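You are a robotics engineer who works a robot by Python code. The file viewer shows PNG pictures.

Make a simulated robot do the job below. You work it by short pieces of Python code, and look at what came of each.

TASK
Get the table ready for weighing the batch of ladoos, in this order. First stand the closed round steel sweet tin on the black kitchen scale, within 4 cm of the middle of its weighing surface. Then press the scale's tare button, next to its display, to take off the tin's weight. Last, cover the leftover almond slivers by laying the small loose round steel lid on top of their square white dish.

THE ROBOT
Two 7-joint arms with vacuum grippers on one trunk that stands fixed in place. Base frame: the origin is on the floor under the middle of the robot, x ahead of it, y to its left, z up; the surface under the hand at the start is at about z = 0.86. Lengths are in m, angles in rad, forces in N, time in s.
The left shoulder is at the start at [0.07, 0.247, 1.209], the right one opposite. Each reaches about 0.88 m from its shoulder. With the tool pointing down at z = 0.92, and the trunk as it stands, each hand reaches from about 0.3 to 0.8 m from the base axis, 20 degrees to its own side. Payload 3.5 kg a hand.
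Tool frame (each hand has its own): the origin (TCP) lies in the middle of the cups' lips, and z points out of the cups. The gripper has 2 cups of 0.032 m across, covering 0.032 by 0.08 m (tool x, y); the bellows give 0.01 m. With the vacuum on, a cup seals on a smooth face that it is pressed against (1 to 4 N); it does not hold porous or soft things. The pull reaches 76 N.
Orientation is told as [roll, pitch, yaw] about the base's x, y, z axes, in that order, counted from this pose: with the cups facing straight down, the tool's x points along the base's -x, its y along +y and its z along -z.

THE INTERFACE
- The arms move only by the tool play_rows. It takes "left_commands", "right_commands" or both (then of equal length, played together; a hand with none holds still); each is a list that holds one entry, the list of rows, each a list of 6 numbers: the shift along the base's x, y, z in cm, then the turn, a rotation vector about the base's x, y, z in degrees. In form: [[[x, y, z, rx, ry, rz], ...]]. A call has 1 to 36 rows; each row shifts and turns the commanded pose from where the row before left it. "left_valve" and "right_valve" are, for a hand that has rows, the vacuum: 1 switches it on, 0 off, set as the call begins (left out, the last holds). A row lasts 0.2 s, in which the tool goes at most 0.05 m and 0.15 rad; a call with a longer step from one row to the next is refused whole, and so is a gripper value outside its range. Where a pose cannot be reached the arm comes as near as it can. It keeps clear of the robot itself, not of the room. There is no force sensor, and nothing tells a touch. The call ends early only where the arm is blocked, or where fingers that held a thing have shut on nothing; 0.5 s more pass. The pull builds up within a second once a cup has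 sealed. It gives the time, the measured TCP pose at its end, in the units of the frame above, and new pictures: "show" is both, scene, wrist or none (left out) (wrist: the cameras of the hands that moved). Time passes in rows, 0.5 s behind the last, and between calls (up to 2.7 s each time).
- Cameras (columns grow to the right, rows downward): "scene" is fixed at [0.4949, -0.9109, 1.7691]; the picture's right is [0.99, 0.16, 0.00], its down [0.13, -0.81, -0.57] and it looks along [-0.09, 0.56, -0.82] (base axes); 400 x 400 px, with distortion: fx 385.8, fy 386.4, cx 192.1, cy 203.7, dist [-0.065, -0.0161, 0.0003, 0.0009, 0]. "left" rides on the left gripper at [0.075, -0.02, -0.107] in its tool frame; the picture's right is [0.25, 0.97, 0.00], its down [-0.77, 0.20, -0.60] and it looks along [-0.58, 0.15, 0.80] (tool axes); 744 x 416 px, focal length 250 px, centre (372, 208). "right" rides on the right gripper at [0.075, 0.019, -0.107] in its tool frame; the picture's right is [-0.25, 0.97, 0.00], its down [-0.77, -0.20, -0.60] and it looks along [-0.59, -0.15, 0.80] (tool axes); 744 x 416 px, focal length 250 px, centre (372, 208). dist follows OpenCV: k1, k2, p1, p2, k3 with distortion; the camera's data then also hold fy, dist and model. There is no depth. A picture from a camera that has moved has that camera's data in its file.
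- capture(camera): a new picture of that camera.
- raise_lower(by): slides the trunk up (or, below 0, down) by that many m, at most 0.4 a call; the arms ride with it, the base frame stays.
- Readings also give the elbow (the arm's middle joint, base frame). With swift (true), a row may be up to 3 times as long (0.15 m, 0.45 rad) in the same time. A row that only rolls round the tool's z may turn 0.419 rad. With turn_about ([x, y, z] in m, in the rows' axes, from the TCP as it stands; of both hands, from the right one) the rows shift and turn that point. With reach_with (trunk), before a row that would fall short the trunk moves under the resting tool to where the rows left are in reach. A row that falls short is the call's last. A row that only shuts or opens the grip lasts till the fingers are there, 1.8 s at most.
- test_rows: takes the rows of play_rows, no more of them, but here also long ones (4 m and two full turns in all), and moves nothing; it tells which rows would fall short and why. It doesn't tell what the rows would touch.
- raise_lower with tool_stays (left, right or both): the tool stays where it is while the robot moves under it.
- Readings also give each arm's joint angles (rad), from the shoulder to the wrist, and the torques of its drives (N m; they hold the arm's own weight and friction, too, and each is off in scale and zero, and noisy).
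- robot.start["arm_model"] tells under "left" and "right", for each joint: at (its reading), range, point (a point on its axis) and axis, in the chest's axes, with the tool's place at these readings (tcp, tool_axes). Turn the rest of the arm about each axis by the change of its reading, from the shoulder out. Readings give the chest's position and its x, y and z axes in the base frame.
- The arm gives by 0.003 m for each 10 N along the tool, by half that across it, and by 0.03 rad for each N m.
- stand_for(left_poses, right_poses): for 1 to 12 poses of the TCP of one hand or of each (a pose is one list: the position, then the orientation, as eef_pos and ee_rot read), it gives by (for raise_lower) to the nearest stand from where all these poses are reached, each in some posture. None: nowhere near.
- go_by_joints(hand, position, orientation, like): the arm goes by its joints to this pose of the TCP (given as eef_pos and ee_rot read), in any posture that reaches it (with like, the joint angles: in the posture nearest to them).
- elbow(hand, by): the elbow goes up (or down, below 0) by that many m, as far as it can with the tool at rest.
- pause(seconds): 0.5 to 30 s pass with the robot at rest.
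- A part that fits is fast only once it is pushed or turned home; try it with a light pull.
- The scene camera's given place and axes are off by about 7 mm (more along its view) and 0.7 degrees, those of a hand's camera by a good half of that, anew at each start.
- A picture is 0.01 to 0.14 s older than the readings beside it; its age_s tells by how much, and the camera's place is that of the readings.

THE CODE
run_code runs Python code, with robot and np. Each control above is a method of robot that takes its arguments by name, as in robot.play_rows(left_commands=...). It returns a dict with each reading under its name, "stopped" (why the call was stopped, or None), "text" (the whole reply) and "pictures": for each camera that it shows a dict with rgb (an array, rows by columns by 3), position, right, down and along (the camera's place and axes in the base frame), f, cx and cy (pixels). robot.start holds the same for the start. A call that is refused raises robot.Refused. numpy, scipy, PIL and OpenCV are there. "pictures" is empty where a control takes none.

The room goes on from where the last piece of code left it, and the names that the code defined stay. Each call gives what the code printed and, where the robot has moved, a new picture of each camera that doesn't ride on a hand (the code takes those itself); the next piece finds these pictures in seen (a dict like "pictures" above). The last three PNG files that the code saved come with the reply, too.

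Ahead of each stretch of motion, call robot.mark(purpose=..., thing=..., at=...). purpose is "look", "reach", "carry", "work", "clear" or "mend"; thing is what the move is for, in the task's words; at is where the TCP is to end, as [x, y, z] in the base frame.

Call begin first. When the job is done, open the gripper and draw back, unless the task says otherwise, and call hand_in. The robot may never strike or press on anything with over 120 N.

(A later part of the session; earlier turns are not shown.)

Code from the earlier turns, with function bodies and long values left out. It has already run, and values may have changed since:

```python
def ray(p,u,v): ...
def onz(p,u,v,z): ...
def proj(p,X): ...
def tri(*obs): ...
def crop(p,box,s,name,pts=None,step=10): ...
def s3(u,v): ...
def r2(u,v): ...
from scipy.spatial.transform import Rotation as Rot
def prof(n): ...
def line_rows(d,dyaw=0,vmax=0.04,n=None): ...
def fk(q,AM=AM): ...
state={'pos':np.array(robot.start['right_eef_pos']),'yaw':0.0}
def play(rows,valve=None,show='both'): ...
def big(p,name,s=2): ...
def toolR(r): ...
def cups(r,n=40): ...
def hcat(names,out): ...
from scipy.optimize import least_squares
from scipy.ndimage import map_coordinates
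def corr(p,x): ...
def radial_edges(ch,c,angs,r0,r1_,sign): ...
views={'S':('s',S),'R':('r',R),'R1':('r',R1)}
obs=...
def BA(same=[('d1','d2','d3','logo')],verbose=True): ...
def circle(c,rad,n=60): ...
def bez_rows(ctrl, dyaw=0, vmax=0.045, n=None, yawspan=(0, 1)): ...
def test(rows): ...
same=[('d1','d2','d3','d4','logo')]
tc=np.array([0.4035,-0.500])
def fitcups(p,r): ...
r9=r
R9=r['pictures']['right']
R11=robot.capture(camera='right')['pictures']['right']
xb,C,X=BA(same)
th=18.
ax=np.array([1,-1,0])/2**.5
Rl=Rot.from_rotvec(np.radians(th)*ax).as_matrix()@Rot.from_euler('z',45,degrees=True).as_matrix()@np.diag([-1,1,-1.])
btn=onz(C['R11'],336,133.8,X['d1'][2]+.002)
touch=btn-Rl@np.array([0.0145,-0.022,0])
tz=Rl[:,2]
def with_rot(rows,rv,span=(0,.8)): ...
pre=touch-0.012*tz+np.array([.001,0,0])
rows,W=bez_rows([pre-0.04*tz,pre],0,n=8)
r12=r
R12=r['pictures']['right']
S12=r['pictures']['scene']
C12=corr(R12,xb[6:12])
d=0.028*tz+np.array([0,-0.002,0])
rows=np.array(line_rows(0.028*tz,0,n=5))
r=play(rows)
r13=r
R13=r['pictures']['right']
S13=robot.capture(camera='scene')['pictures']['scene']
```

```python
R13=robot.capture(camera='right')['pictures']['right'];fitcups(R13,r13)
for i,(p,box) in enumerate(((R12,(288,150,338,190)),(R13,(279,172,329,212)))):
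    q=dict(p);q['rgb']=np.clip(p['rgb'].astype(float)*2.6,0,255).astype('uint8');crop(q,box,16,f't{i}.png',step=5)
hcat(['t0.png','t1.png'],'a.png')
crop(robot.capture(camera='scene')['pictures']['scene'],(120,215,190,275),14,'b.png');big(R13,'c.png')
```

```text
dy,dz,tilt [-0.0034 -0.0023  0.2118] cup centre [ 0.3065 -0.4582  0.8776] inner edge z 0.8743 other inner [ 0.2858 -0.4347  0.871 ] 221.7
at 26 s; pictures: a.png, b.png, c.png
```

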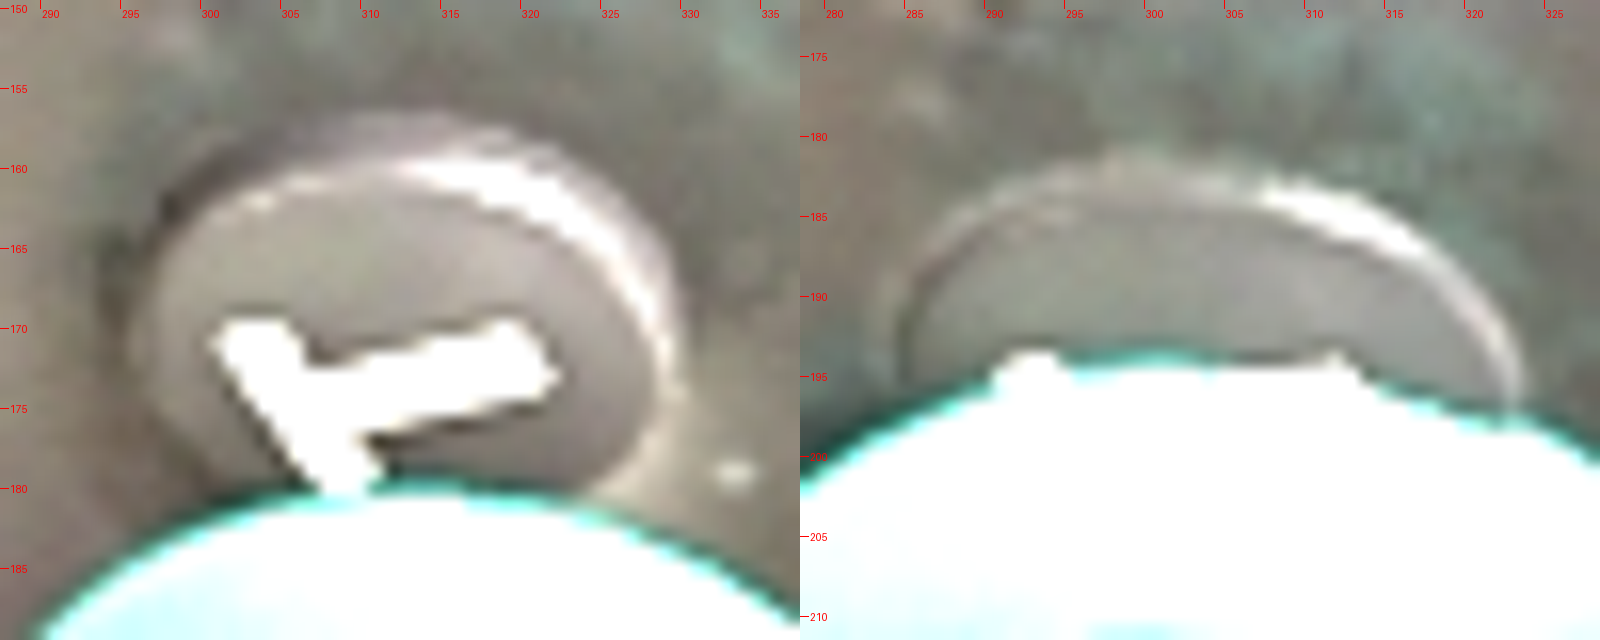

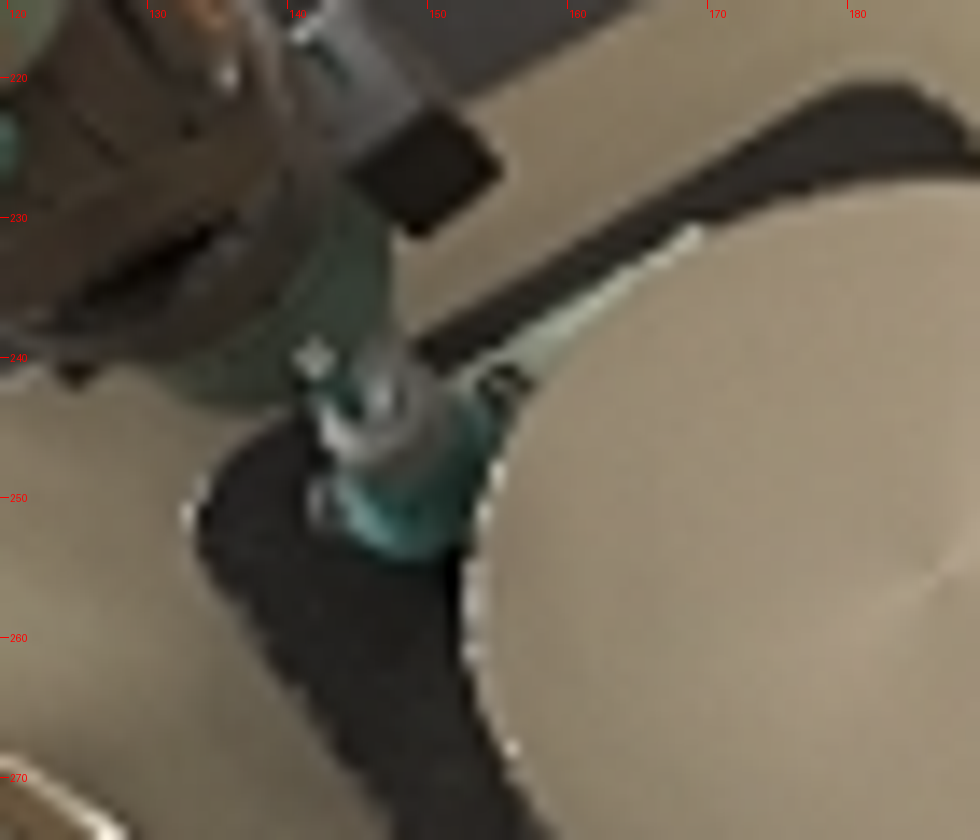

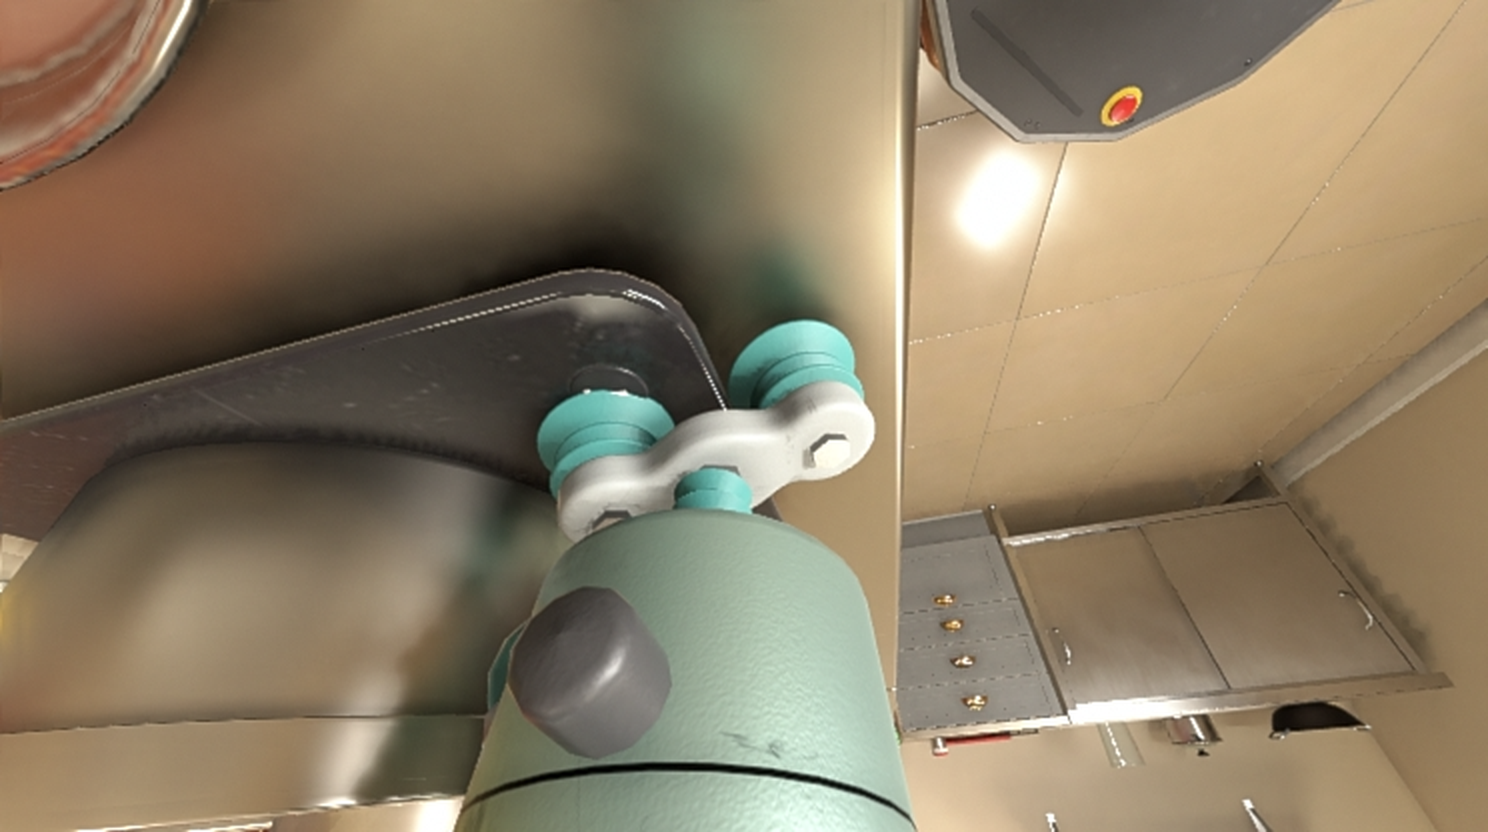

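```python
d=0.003*tz
robot.mark(purpose='work',thing="scale's tare button",at=[float(v) for v in (state['pos']+d).round(3)])
r=play([[*(100*d),0,0,0]]);r14=r;R14=r['pictures']['right'];S14=robot.capture(camera='scene')['pictures']['scene']
for i,(p,box) in enumerate(((R13,(279,172,329,212)),(R14,(279,172,329,212)))):
    q=dict(p);q['rgb']=np.clip(p['rgb'].astype(float)*2.6,0,255).astype('uint8');crop(q,box,16,f't{i}.png',step=5)
hcat(['t0.png','t1.png'],'a.png');crop(S14,(120,215,190,275),14,'b.png');crop(R14,(260,135,450,285),7,'c.png')
```

```text
time: 26.5
right_eef_pos: [0.2886, -0.4362, 0.8684]
right_ee_rot: [-0.005, -0.309, 0.792]
right_joint angles: [2.206, 0.571, -0.791, 2.318, -0.668, 0.119, -1.787]
right_joint torques: [10.3, -7.28, -1.2, 1.0, 0.41, -0.19, -0.04]
right_elbow: [0.3154, -0.4583, 1.3622]
right joints allow a turn about the tool's z of: [4.712, -1.222]
trunk travel left (down, up): [-0.705, 0.135]
chest position: [0.0, 0.0009, 1.2089]
chest axes: [[1.0, 0.0, 0.0001], [0.0, 1.0, -0.0005], [-0.0001, 0.0005, 1.0]]
cmd {'pos': array([ 0.29008038, -0.43816497,  0.86635885]), 'yaw': np.float64(45.0)} stopped None
at 26 s; pictures: scene, a.png, b.png, c.png
```

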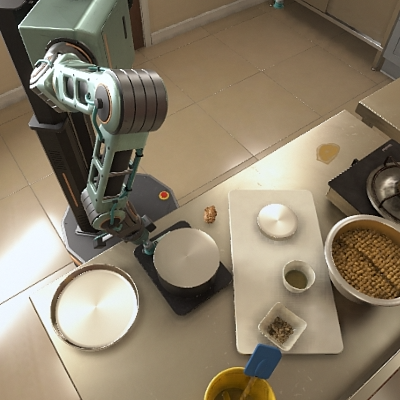

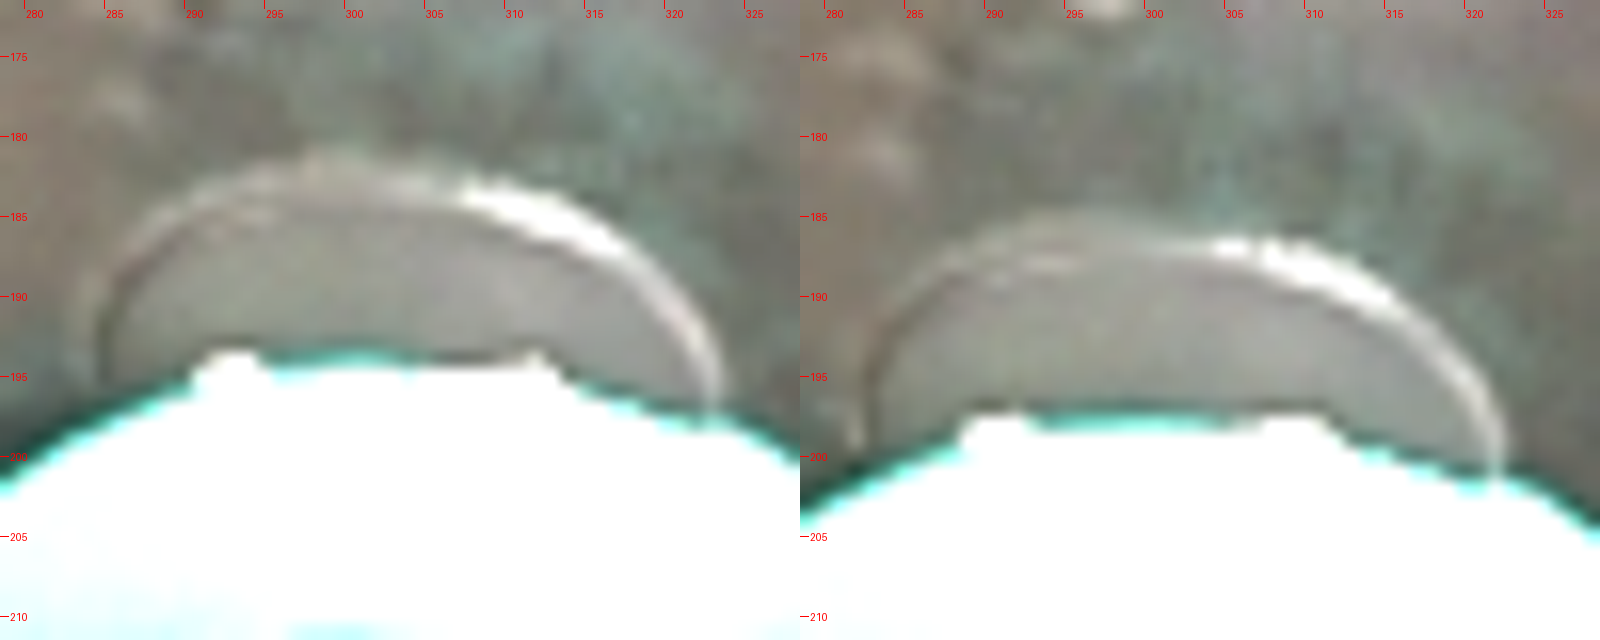

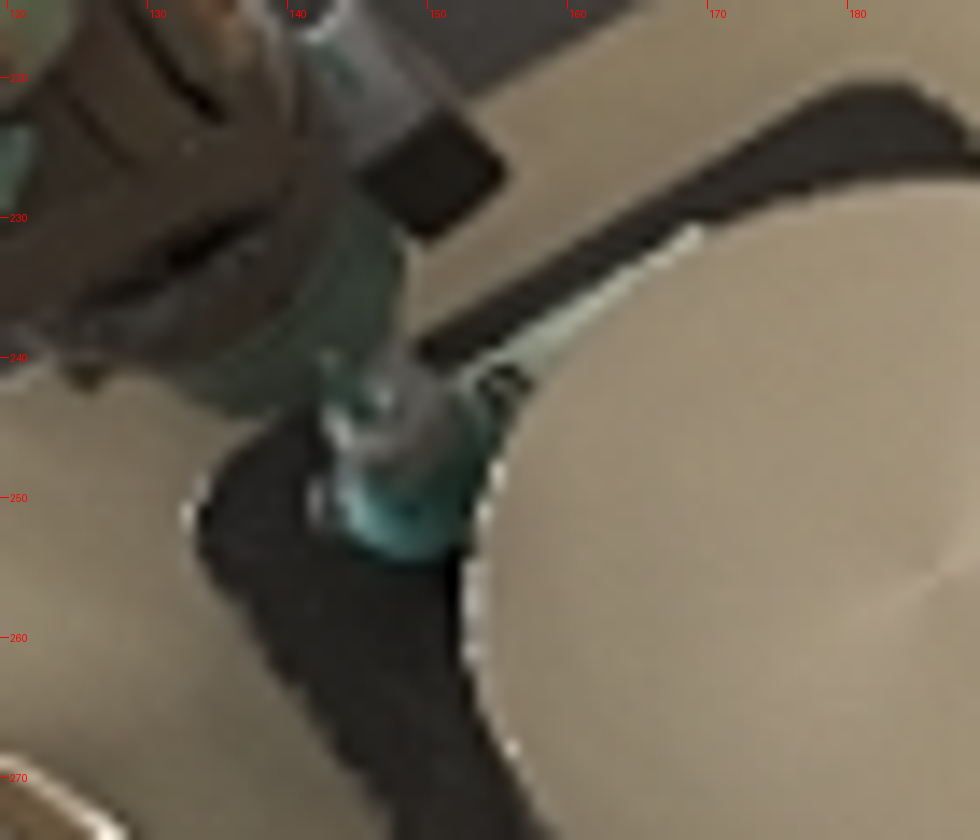

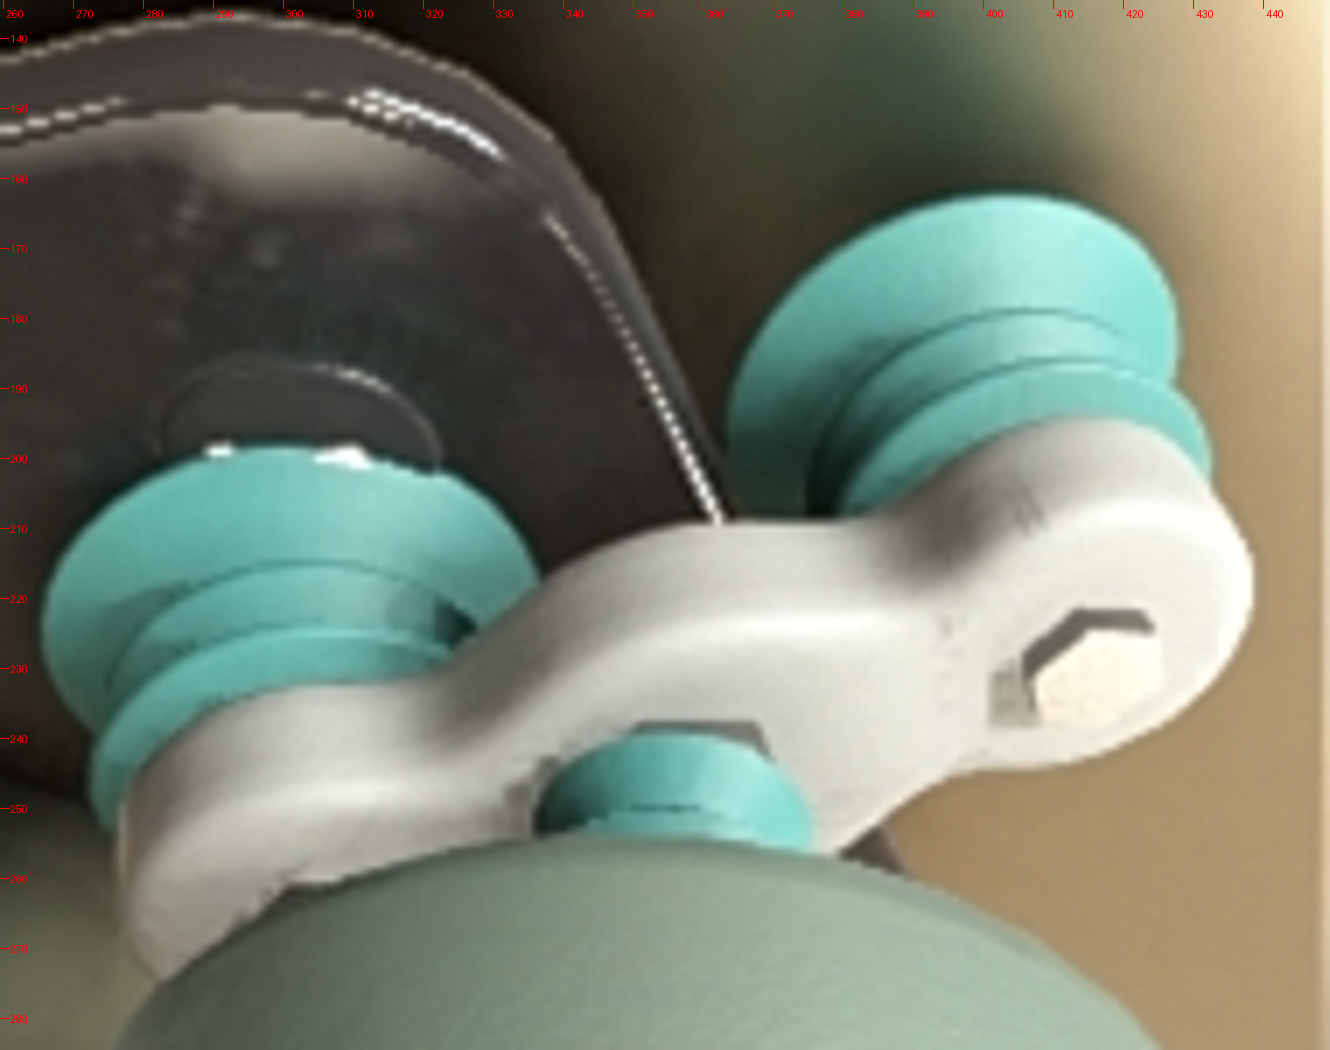

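```python
end=np.array([0.281,-0.443,0.95])
robot.mark(purpose='clear',thing="scale's tare button",at=end.tolist())
rows,W=bez_rows([state['pos']-0.045*tz,end],0,n=5)
r=play(rows);r15=r;R15=robot.capture(camera='right')['pictures']['right'];S15=robot.capture(camera='scene')['pictures']['scene']
crop(S15,(120,215,190,275),14,'b.png');big(R15,'c.png')
```

```text
time: 27.8
right_eef_pos: [0.2783, -0.4433, 0.9504]
right_ee_rot: [-0.003, -0.31, 0.788]
right_joint angles: [2.447, 0.419, -1.019, 2.426, -0.695, -0.077, -1.799]
right_joint torques: [11.14, -8.9, -1.09, -0.7, -0.49, -0.07, -0.11]
right_elbow: [0.2821, -0.4155, 1.4402]
right joints allow a turn about the tool's z of: [4.712, -1.047]
trunk travel left (down, up): [-0.705, 0.135]
chest position: [0.0001, 0.0002, 1.2088]
chest axes: [[1.0, 0.0, -0.0001], [0.0, 1.0, 0.0001], [0.0001, -0.0001, 1.0]]
cmd {'pos': array([ 0.281, -0.443,  0.95 ]), 'yaw': np.float64(45.0)} stopped None
at 28 s; pictures: scene, b.png, c.png
```

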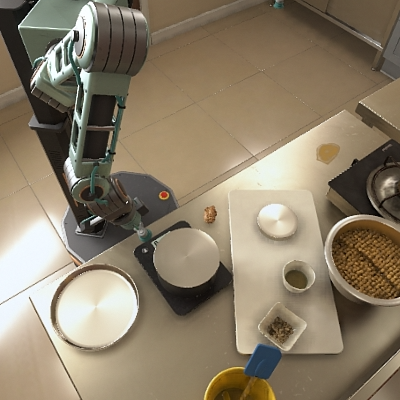

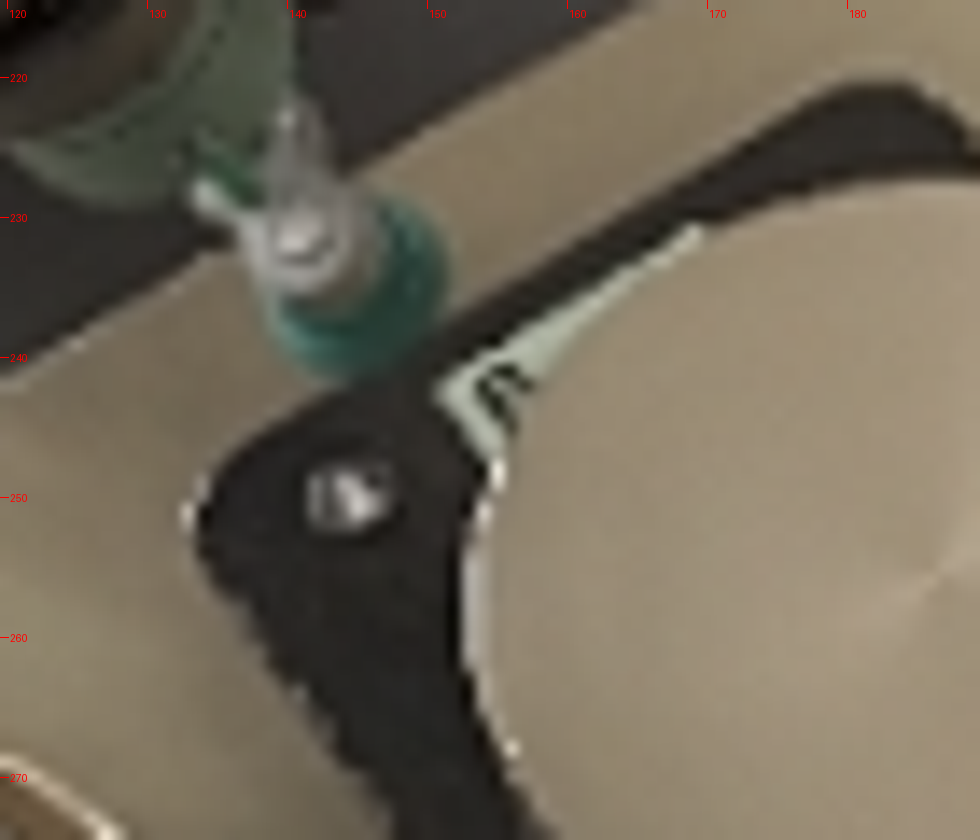

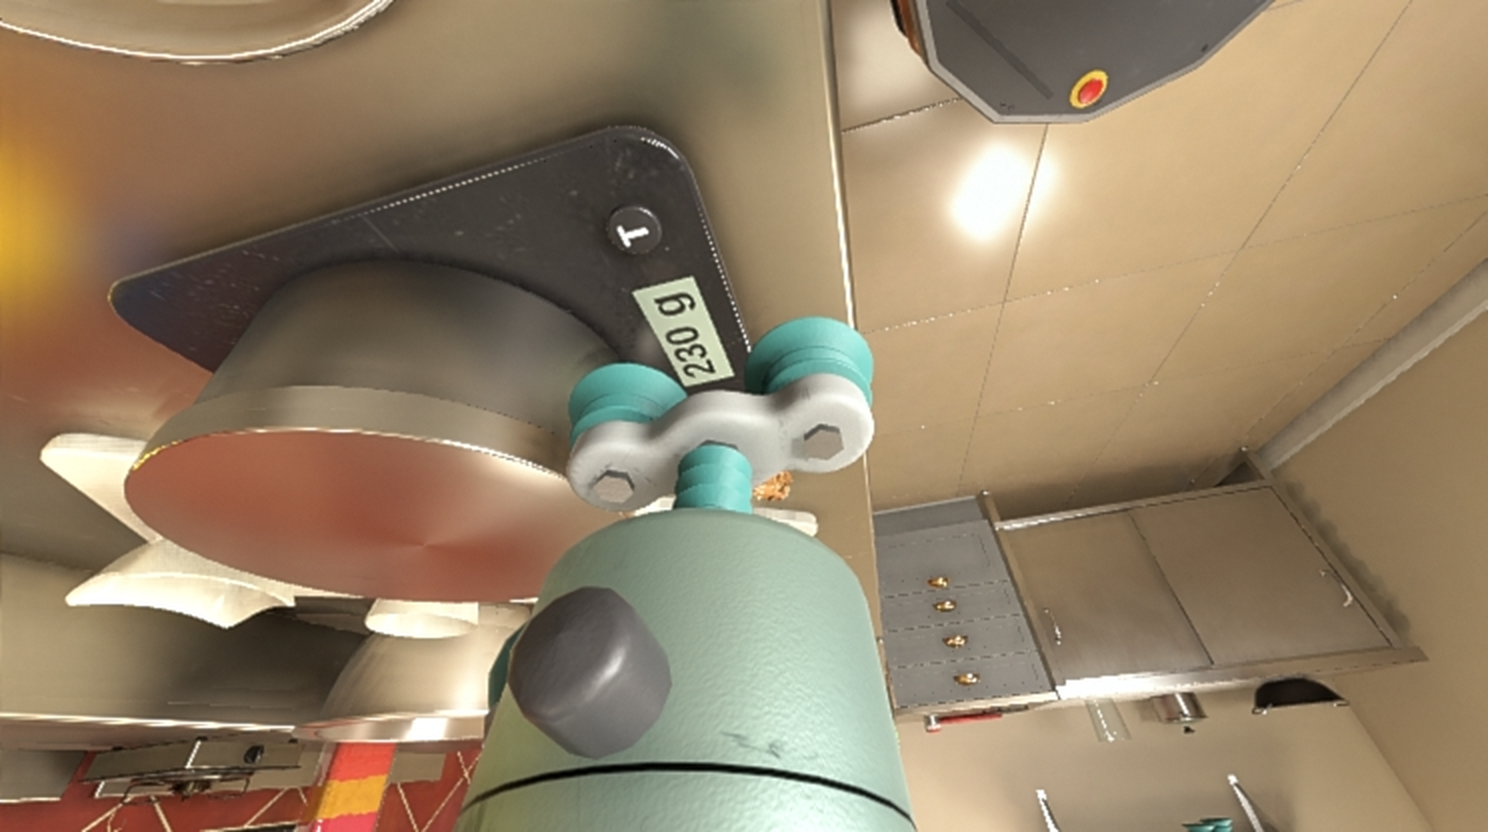

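```python
rp=robot.pause(seconds=1.0);print(rp['right_eef_pos'],rp['right_ee_rot'])
R16=robot.capture(camera='right')['pictures']['right']
def fit6(p,r,cP=(396,190),cM=(303,222),name=None):
    im=p['rgb'].astype(float);ch=-(im[...,1]*1.3-im[...,0])
    Cc=corr(p,xb[6:12]);Rt=toolR(r);T=np.array(r['right_eef_pos'])
    eP=radial_edges(-(im[...,2]-im[...,0]),cP,np.arange(165,345,6),20,40,1);eM=radial_edges(ch,cM,np.arange(165,345,6),18,42,1)
    def geo(x):
        Rr=Rt@Rot.from_rotvec([x[3],x[4],0]).as_matrix();return Rr,T+Rt@x[:3]
    def res(x):
        Rr,c=geo(x);o=[(x[0]-0.028*x[4])/.0005]
        for e,s in((eP,1),(eM,-1)):
            cc=c+Rr[:,1]*.024*s
            for a,b in e:
                oo,d=ray(Cc,a,b);Y=oo+d*((cc-oo)@Rr[:,2])/(d@Rr[:,2]);o.append((np.linalg.norm(Y-cc)-.016)/.0002)
        return o
    s=least_squares(res,[0,0,-.005,0.1,0],loss='cauchy',x_scale=.01);Rr,c=geo(s.x)
    t=np.linspace(0,2*np.pi,120);rim=c-Rr[:,1]*.024+.016*(np.outer(np.cos(t),Rr[:,0])+np.outer(np.sin(t),Rr[:,1]));rim2=rim+Rr[:,1]*.048
    low=rim[rim[:,2].argmin()];n=np.array([-1,1,0])/2**.5;e=np.array([1,1,0])/2**.5
    print('x',s.x.round(4),'cost',round(s.cost,1),'lowest rel. button n,e,z',round((low-btn)@n,4),round((low-btn)@e,4),low[2].round(4),'px',proj(Cc,low).round(1),'other cup n min',((rim2-btn)@n).min().round(4),'z min',rim2[:,2].min().round(4))
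    if name: crop(Cc,(255,135,450,285),7,name,proj(Cc,np.concatenate([rim[::3],rim2[::3],circle([*btn[:2],.878],.009,30)])))
    return s.x
fit6(R12,r12,(405,185),(315,207));fit6(R9,r9,(403,195),(309,218));fit6(R13,r13);fit6(R14,r14,cM=(303,225),name='a.png')
crop(R16,(290,90,400,200),9,'b.png')
```

```text
[0.2784, -0.4431, 0.9501] [-0.001, -0.31, 0.788]
x [ 0.0022 -0.0011  0.0002 -0.004   0.0738] cost 15.6 lowest rel. button n,e,z -0.0013 -0.0063 0.8904 px [[303.9 181.7]] other cup n min 0.0307 z min 0.8905
x [-0.0001 -0.0012 -0.0082  0.0771  0.0604] cost 12.4 lowest rel. button n,e,z 0.0102 0.0085 0.8766 px [[340.3 225.8]] other cup n min 0.0293 z min 0.8726
x [ 0.0035 -0.0038 -0.008   0.2107  0.1014] cost 15.2 lowest rel. button n,e,z 0.0049 0.0011 0.8773 px [[316.6 196.5]] other cup n min 0.025 z min 0.8674
x [ 0.0038 -0.0053 -0.0103  0.211   0.1103] cost 15.7 lowest rel. button n,e,z 0.0047 0.001 0.8775 px [[315.  200.2]] other cup n min 0.0248 z min 0.8675
at 29 s; pictures: scene, a.png, b.png
```

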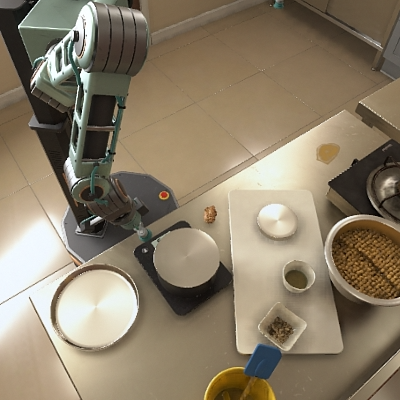

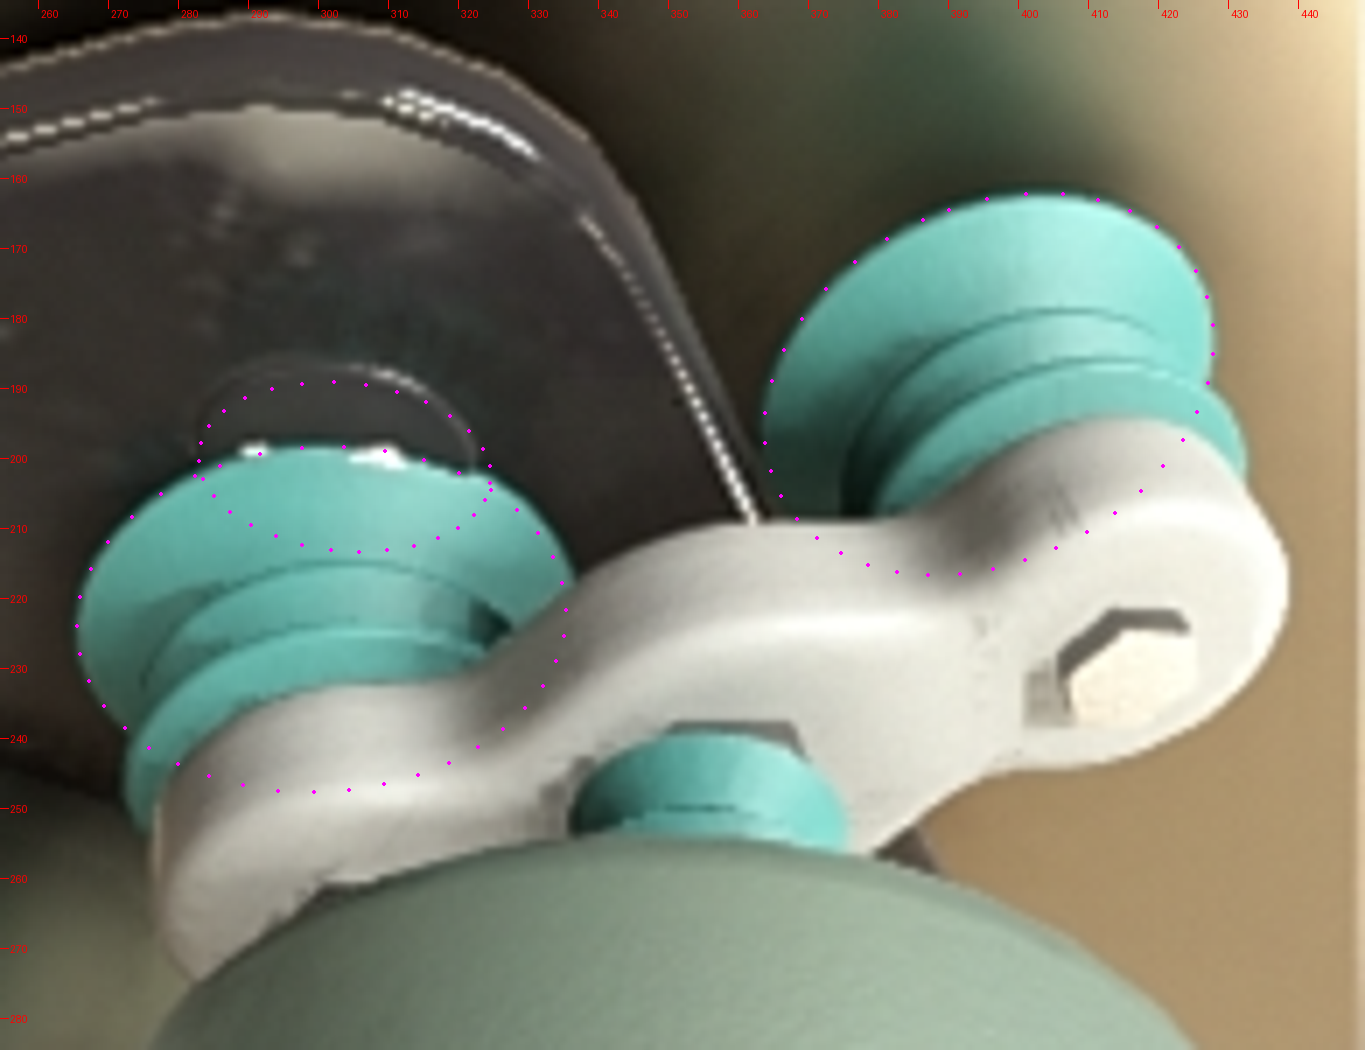

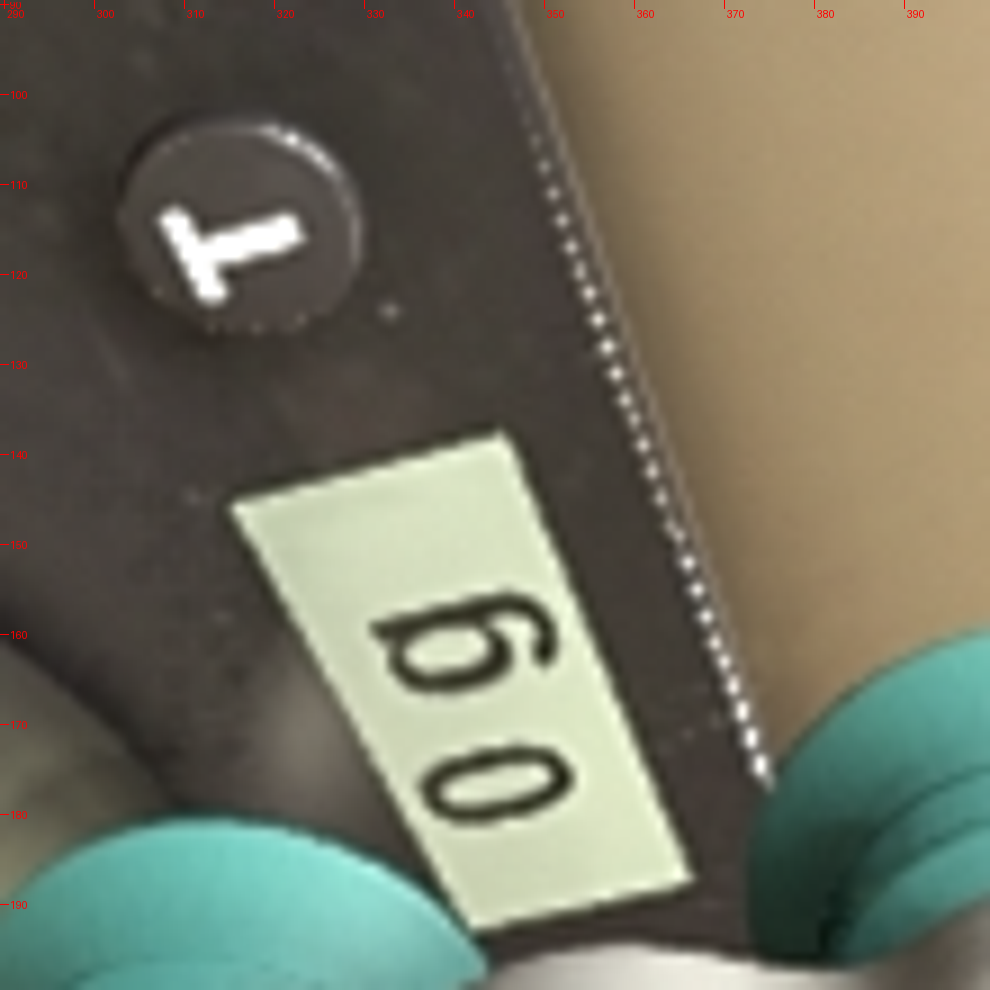

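```python
print('spatula',tri((C['S'],244,372),(C['R'],248,254)))
Rcur=Rot.from_rotvec(np.radians(th)*ax)*Rot.from_euler('z',45,degrees=True)
rv=np.degrees((Rot.from_euler('xyz',[0.002,0,0])*Rcur.inv()).as_rotvec())
lidtcp=np.array([0.6085,-0.324,0.885])
rows,W=bez_rows([[0.30,-0.38,1.01],[0.6085,-0.324,1.02],[0.6085,-0.324,0.925]],0,vmax=0.047);rows=with_rot(rows,rv,(0,.95))
for w in W: print(w.round(3),round(np.linalg.norm(w[:2]-tc)-.077-.04,3),round(w[2]-.953,3))
print(np.linalg.norm(np.array(rows)[:,3:],axis=1).max())
t=robot.test_rows(right_commands=[rows+[[0,0,-4,0,0,0],[0,0,10,0,0,0],[1.85,-28.75,0,0,0,-33],[0,0,-6,0,0,0]]])['text'];print(t)
if 'every row' in t:
    robot.mark(purpose='reach',thing='small loose round steel lid',at=lidtcp.tolist())
    r=play(rows);state['yaw']=0.;r17=r;R17=r['pictures']['right'];S17=r['pictures']['scene'];big(R17,'a.png');big(S17,'b.png',3)
```

```text
spatula (array([ 0.5579, -0.748 ,  1.0008]), [0.0012, 0.0012])
[ 0.281 -0.443  0.95 ] 0.018 -0.003
[ 0.282 -0.44   0.953] 0.018 0.0
[ 0.289 -0.43   0.962] 0.017 0.009
[ 0.305 -0.417  0.972] 0.012 0.019
[ 0.331 -0.402  0.982] 0.005 0.029
[ 0.364 -0.388  0.99 ] 0.002 0.037
[ 0.403 -0.374  0.994] 0.009 0.041
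[ 0.445 -0.362  0.996] 0.028 0.043
[ 0.488 -0.35   0.993] 0.055 0.04
[ 0.528 -0.341  0.987] 0.085 0.034
[ 0.562 -0.333  0.976] 0.113 0.023
[ 0.589 -0.328  0.961] 0.136 0.008
[ 0.604 -0.325  0.944] 0.149 -0.009
[ 0.608 -0.324  0.93 ] 0.153 -0.023
[ 0.608 -0.324  0.925] 0.153 -0.028
5.68477768562108
every row is in reach
time: 32.0
right_eef_pos: [0.6081, -0.323, 0.9257]
right_ee_rot: [0.0, 0.001, -0.002]
right_joint angles: [2.07, -0.054, -0.379, 1.466, -0.435, -0.595, 0.113]
right_joint torques: [22.16, -2.12, -1.63, -4.9, 0.15, 0.15, -0.11]
right_elbow: [0.3973, -0.2371, 1.3545]
right joints allow a turn about the tool's z of: [3.84, -3.665]
trunk travel left (down, up): [-0.705, 0.135]
chest position: [0.0001, 0.0004, 1.2089]
chest axes: [[1.0, 0.0, -0.0001], [0.0, 1.0, 0.0], [0.0001, 0.0, 1.0]]
cmd {'pos': array([ 0.6085, -0.324 ,  0.925 ]), 'yaw': np.float64(0.3964687112544212)} stopped None
at 32 s; pictures: scene, a.png, b.png
```

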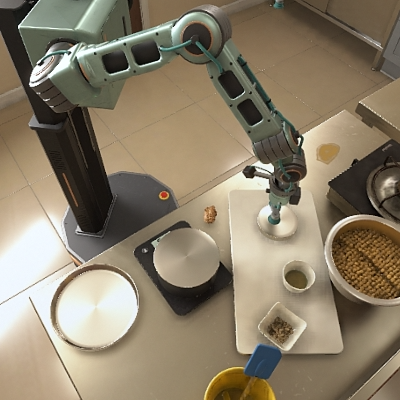

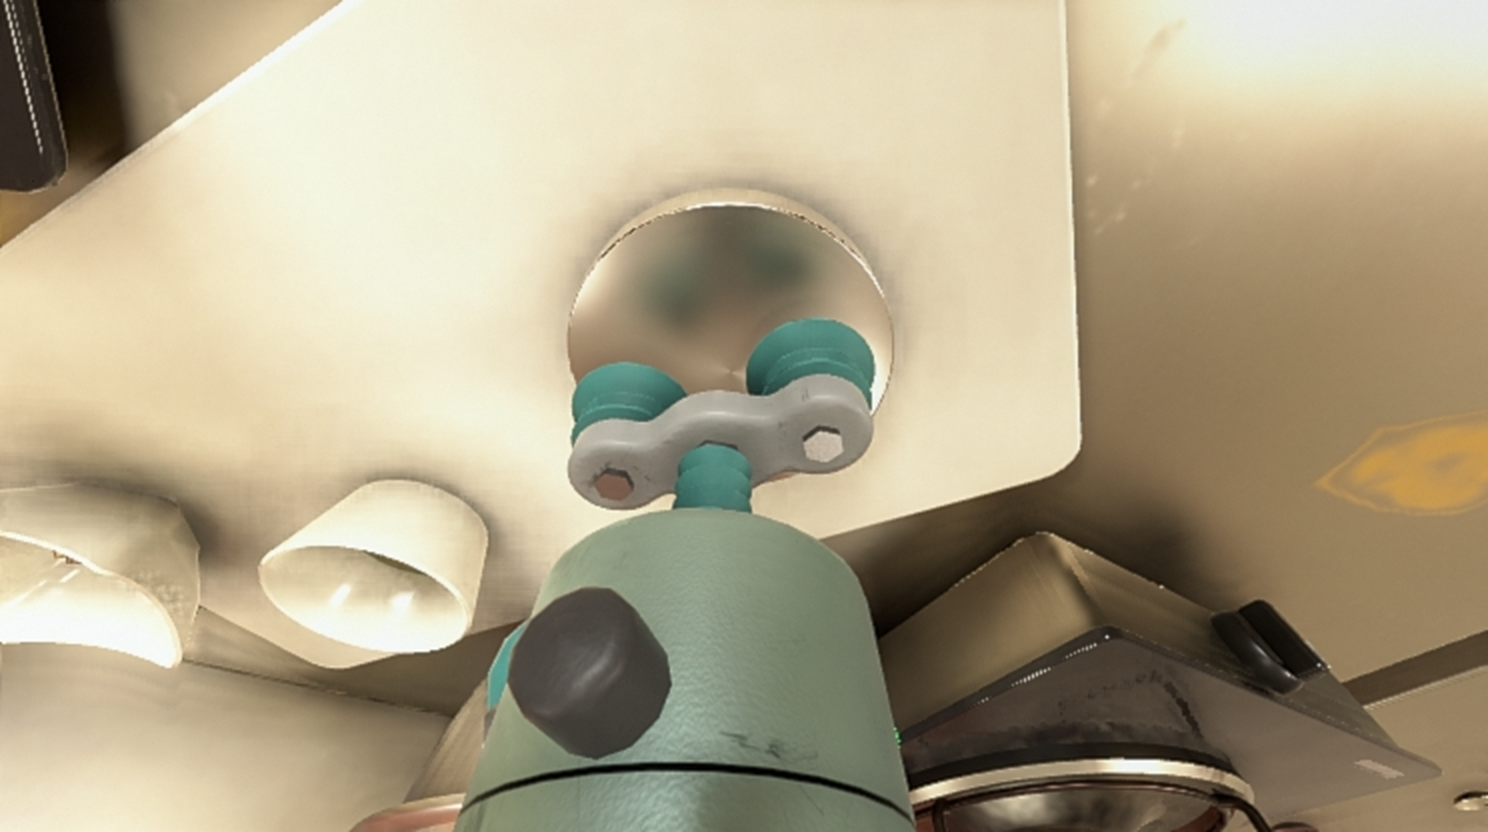

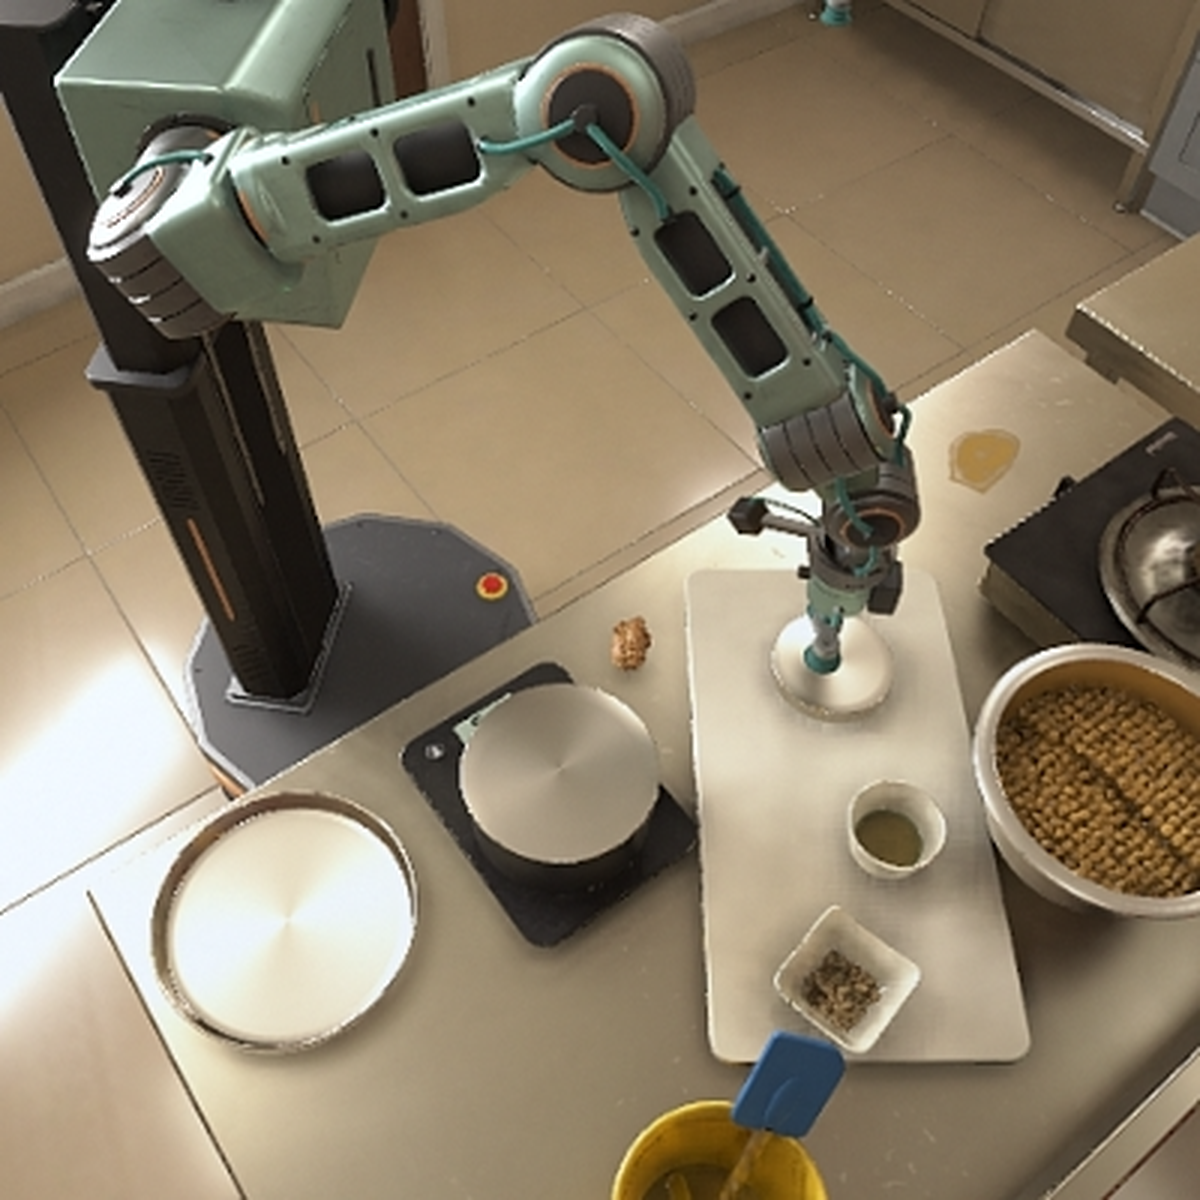

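```python
views['R17']=('r',R17)
obs['lid'].append(('R17',365.3,185.8));obs['C'].append(('R17',87,333.3))
xb,C,X=BA(same,verbose=False)
for k in ['lid','A','B','C','D']:print(k,X[k].round(4))
lid=X['lid']
print('radius',[np.linalg.norm(onz(C['R17'],u,v,lid[2]-.001)[:2]-lid[:2]).round(4) for u,v in [(283.3,170),(447.5,170),(365,101)]])
print('skirt',[(z,np.linalg.norm(onz(C['R17'],365,93.5,z)[:2]-lid[:2]).round(4)) for z in (.870,.872,.874,.876)])
if np.linalg.norm(lid-[0.6232,-0.324,0.8887])<.003:
    tgt=np.array([lid[0]-0.0145,lid[1]-.0007,lid[2]-0.005])
    robot.mark(purpose='reach',thing='small loose round steel lid',at=tgt.round(4).tolist())
    r=play(line_rows(tgt-state['pos'],0,n=5),valve=1);r18=r;R18=r['pictures']['right'];big(R18,'a.png')
```

```text
lid [ 0.6226 -0.3251  0.8886]
A [ 0.5851 -0.6333  0.9212]
B [ 0.6286 -0.5675  0.9191]
C [ 0.6922 -0.6076  0.92  ]
D [ 0.6503 -0.6716  0.9195]
radius [np.float64(0.0549), np.float64(0.0552), np.float64(0.0545)]
skirt [(0.87, np.float64(0.0544)), (0.872, np.float64(0.0548)), (0.874, np.float64(0.0553)), (0.876, np.float64(0.0557))]
time: 33.3
right_eef_pos: [0.6061, -0.3261, 0.8889]
right_ee_rot: [0.0, 0.001, -0.002]
right_joint angles: [1.988, -0.038, -0.368, 1.422, -0.417, -0.555, 0.11]
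right_joint torques: [-24.33, 1.33, 7.17, 13.03, -0.18, 0.14, -0.12]
right_elbow: [0.4096, -0.2418, 1.3293]
right joints allow a turn about the tool's z of: [3.84, -3.665]
trunk travel left (down, up): [-0.705, 0.135]
chest position: [-0.0021, 0.0021, 1.2104]
chest axes: [[1.0, -0.0001, 0.0017], [0.0001, 1.0, -0.001], [-0.0017, 0.001, 1.0]]
cmd {'pos': array([ 0.60809385, -0.3257538 ,  0.88364626]), 'yaw': np.float64(0.0)} stopped None
at 33 s; pictures: scene, a.png
```

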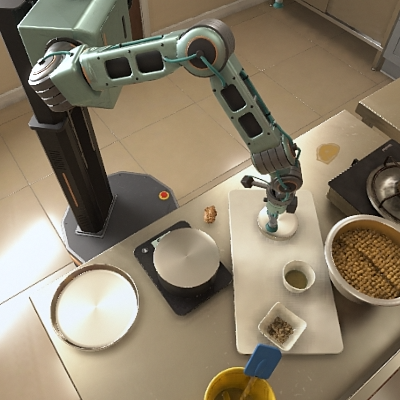

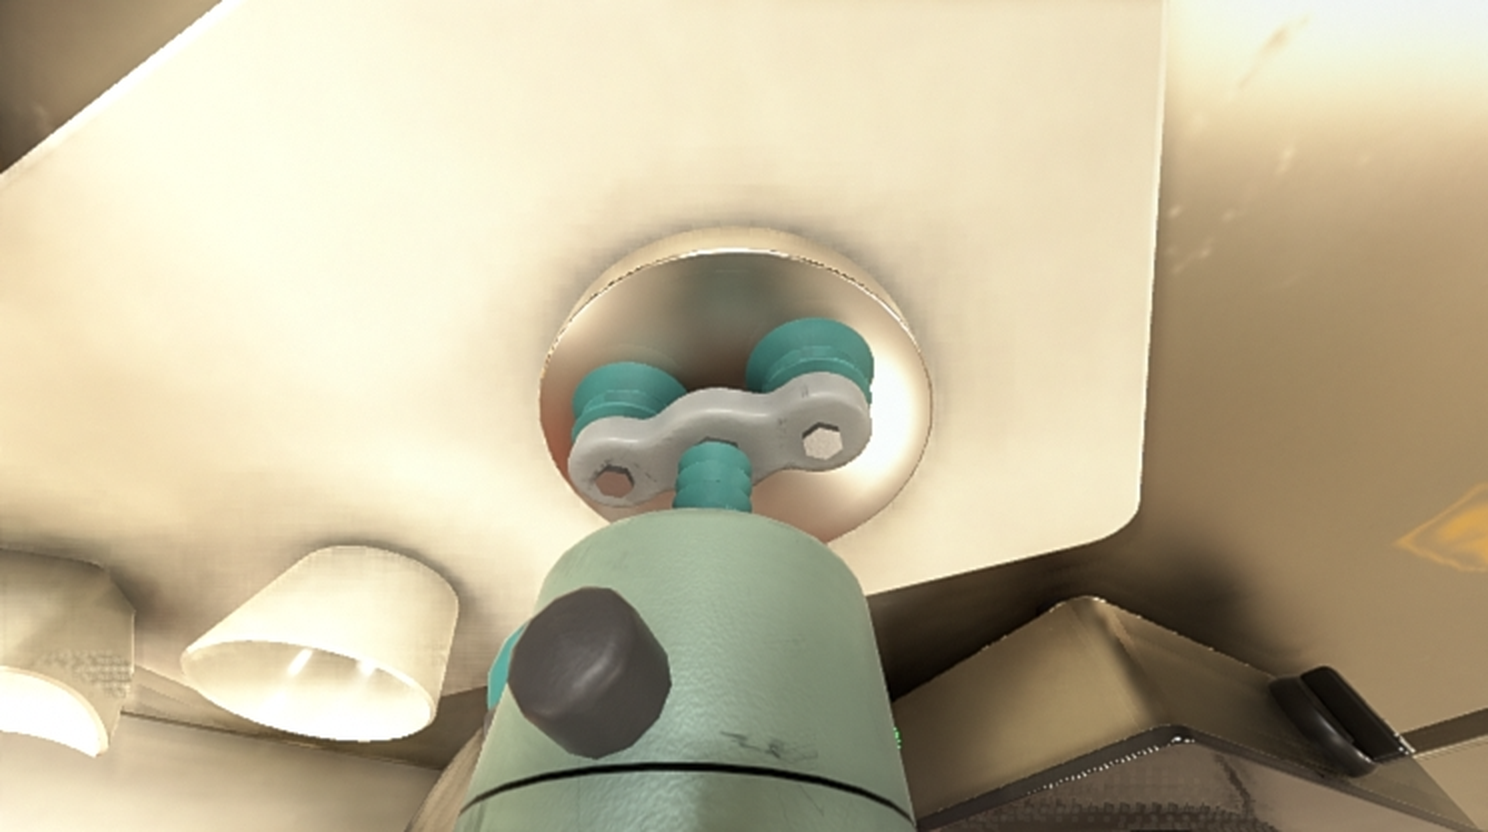

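```python
cupc=tri((C['S'],298.5,274.3),(C['R11'],205,351),(C['R17'],183,299));print('round cup',cupc)
def lidfit(p,r):
    Cc=corr(p,xb[6:12]);Rt=toolR(r);T=np.array(r['right_eef_pos']);g=p['rgb'].astype(float).mean(2)
    pts=[]
    for a in np.radians(list(range(140,200,6))+list(range(-15,45,6))):
        rr=np.arange(80,110,.1);u=368+rr*np.cos(a);v=203+rr*np.sin(a)*.82
        pr=map_coordinates(g,[v,u],order=3);k=np.argmax(np.gradient(pr));pts.append((u[k],v[k]))
    for u in range(320,420,12):
        v=np.arange(118,145,.1);pr=map_coordinates(g,[v,u+0*v],order=3);k=np.argmin(np.gradient(pr));pts.append((u,v[k]-1.5))
    Y=[]
    for a,b in pts:
        o,d=ray(Cc,a,b);Y.append(Rt.T@(o+d*((T+.001*Rt[:,2]-o)@Rt[:,2])/(d@Rt[:,2])-T))
    Y=np.array(Y)[:,:2];s=least_squares(lambda x:(np.linalg.norm(Y-x[:2],axis=1)-x[2])/.0003,[-.015,0,.055],loss='cauchy');return s.x
off=lidfit(R18,r18);print('lid in tool',off)
dish=np.mean([X[k] for k in 'ABCD'],0)
Rd=Rot.from_euler('z',-33,degrees=True).as_matrix()@np.diag([-1,1,-1.])
goal=dish-Rd@np.array([off[0],off[1],0]);print(dish,goal)
p0=state['pos']
rows,W=bez_rows([p0+[0,0,.11],p0+[0,-.03,.14],[goal[0],goal[1]+.03,1.02],[goal[0],goal[1],0.995]],-33,vmax=0.04,yawspan=(.1,1))
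for w in W:print(w.round(3),round(np.linalg.norm(w[:2]+[.015,0]-cupc[0][:2])-.055-.04,3),round(w[2]-.018-cupc[0][2],3))
t=robot.test_rows(right_commands=[[list(map(float,q)) for q in rows]+[[0,0,-7.5,0,0,0]]])['text'];print(t)
if 'every row' in t and abs(off[0]+.016)<.004:
    robot.mark(purpose='carry',thing='small loose round steel lid',at=[round(float(goal[0]),3),round(float(goal[1]),3),0.935])
    r=play(rows);r19=r;R19=r['pictures']['right'];S19=r['pictures']['scene'];big(R19,'a.png');big(S19,'b.png',3)
```

```text
round cup (array([ 0.6734, -0.4911,  0.9169]), [0.0018, 0.0007, 0.0013])
lid in tool [-0.01699807 -0.00030552  0.05473237]
[ 0.63905218 -0.62000199  0.91996583] [ 0.62496279 -0.61048795  0.91996583]
[ 0.608 -0.326  0.884] 0.078 -0.051
[ 0.608 -0.326  0.888] 0.078 -0.047
[ 0.608 -0.326  0.899] 0.078 -0.035
[ 0.608 -0.328  0.919] 0.076 -0.016
[ 0.608 -0.333  0.944] 0.071 0.009
[ 0.609 -0.348  0.97 ] 0.056 0.035
[ 0.611 -0.376  0.991] 0.029 0.056
[ 0.613 -0.411  1.003] -0.003 0.068
[ 0.615 -0.449  1.009] -0.035 0.074
[ 0.618 -0.486  1.012] -0.054 0.077
[ 0.62  -0.521  1.011] -0.046 0.077
[ 0.622 -0.552  1.009] -0.024 0.074
[ 0.623 -0.578  1.006] -0.002 0.071
[ 0.624 -0.596  1.002] 0.015 0.067
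[ 0.625 -0.607  0.997] 0.026 0.062
[ 0.625 -0.61   0.995] 0.029 0.06
every row is in reach
time: 36.7
right_eef_pos: [0.6226, -0.6094, 0.9948]
right_ee_rot: [0.001, 0.002, -0.577]
right_joint angles: [1.944, 0.534, -0.356, 0.742, -0.361, -1.131, 0.288]
right_joint torques: [-19.92, 3.6, 0.84, 17.3, 0.02, 0.23, -0.15]
right_elbow: [0.3607, -0.4361, 1.2903]
right joints allow a turn about the tool's z of: [3.84, -3.84]
trunk travel left (down, up): [-0.705, 0.135]
chest position: [0.0004, 0.0011, 1.2089]
chest axes: [[1.0, 0.0, -0.0001], [0.0, 1.0, -0.0005], [0.0001, 0.0005, 1.0]]
cmd {'pos': array([ 0.62496279, -0.61048795,  0.995     ]), 'yaw': np.float64(-33.0)} stopped None
at 37 s; pictures: scene, a.png, b.png
```

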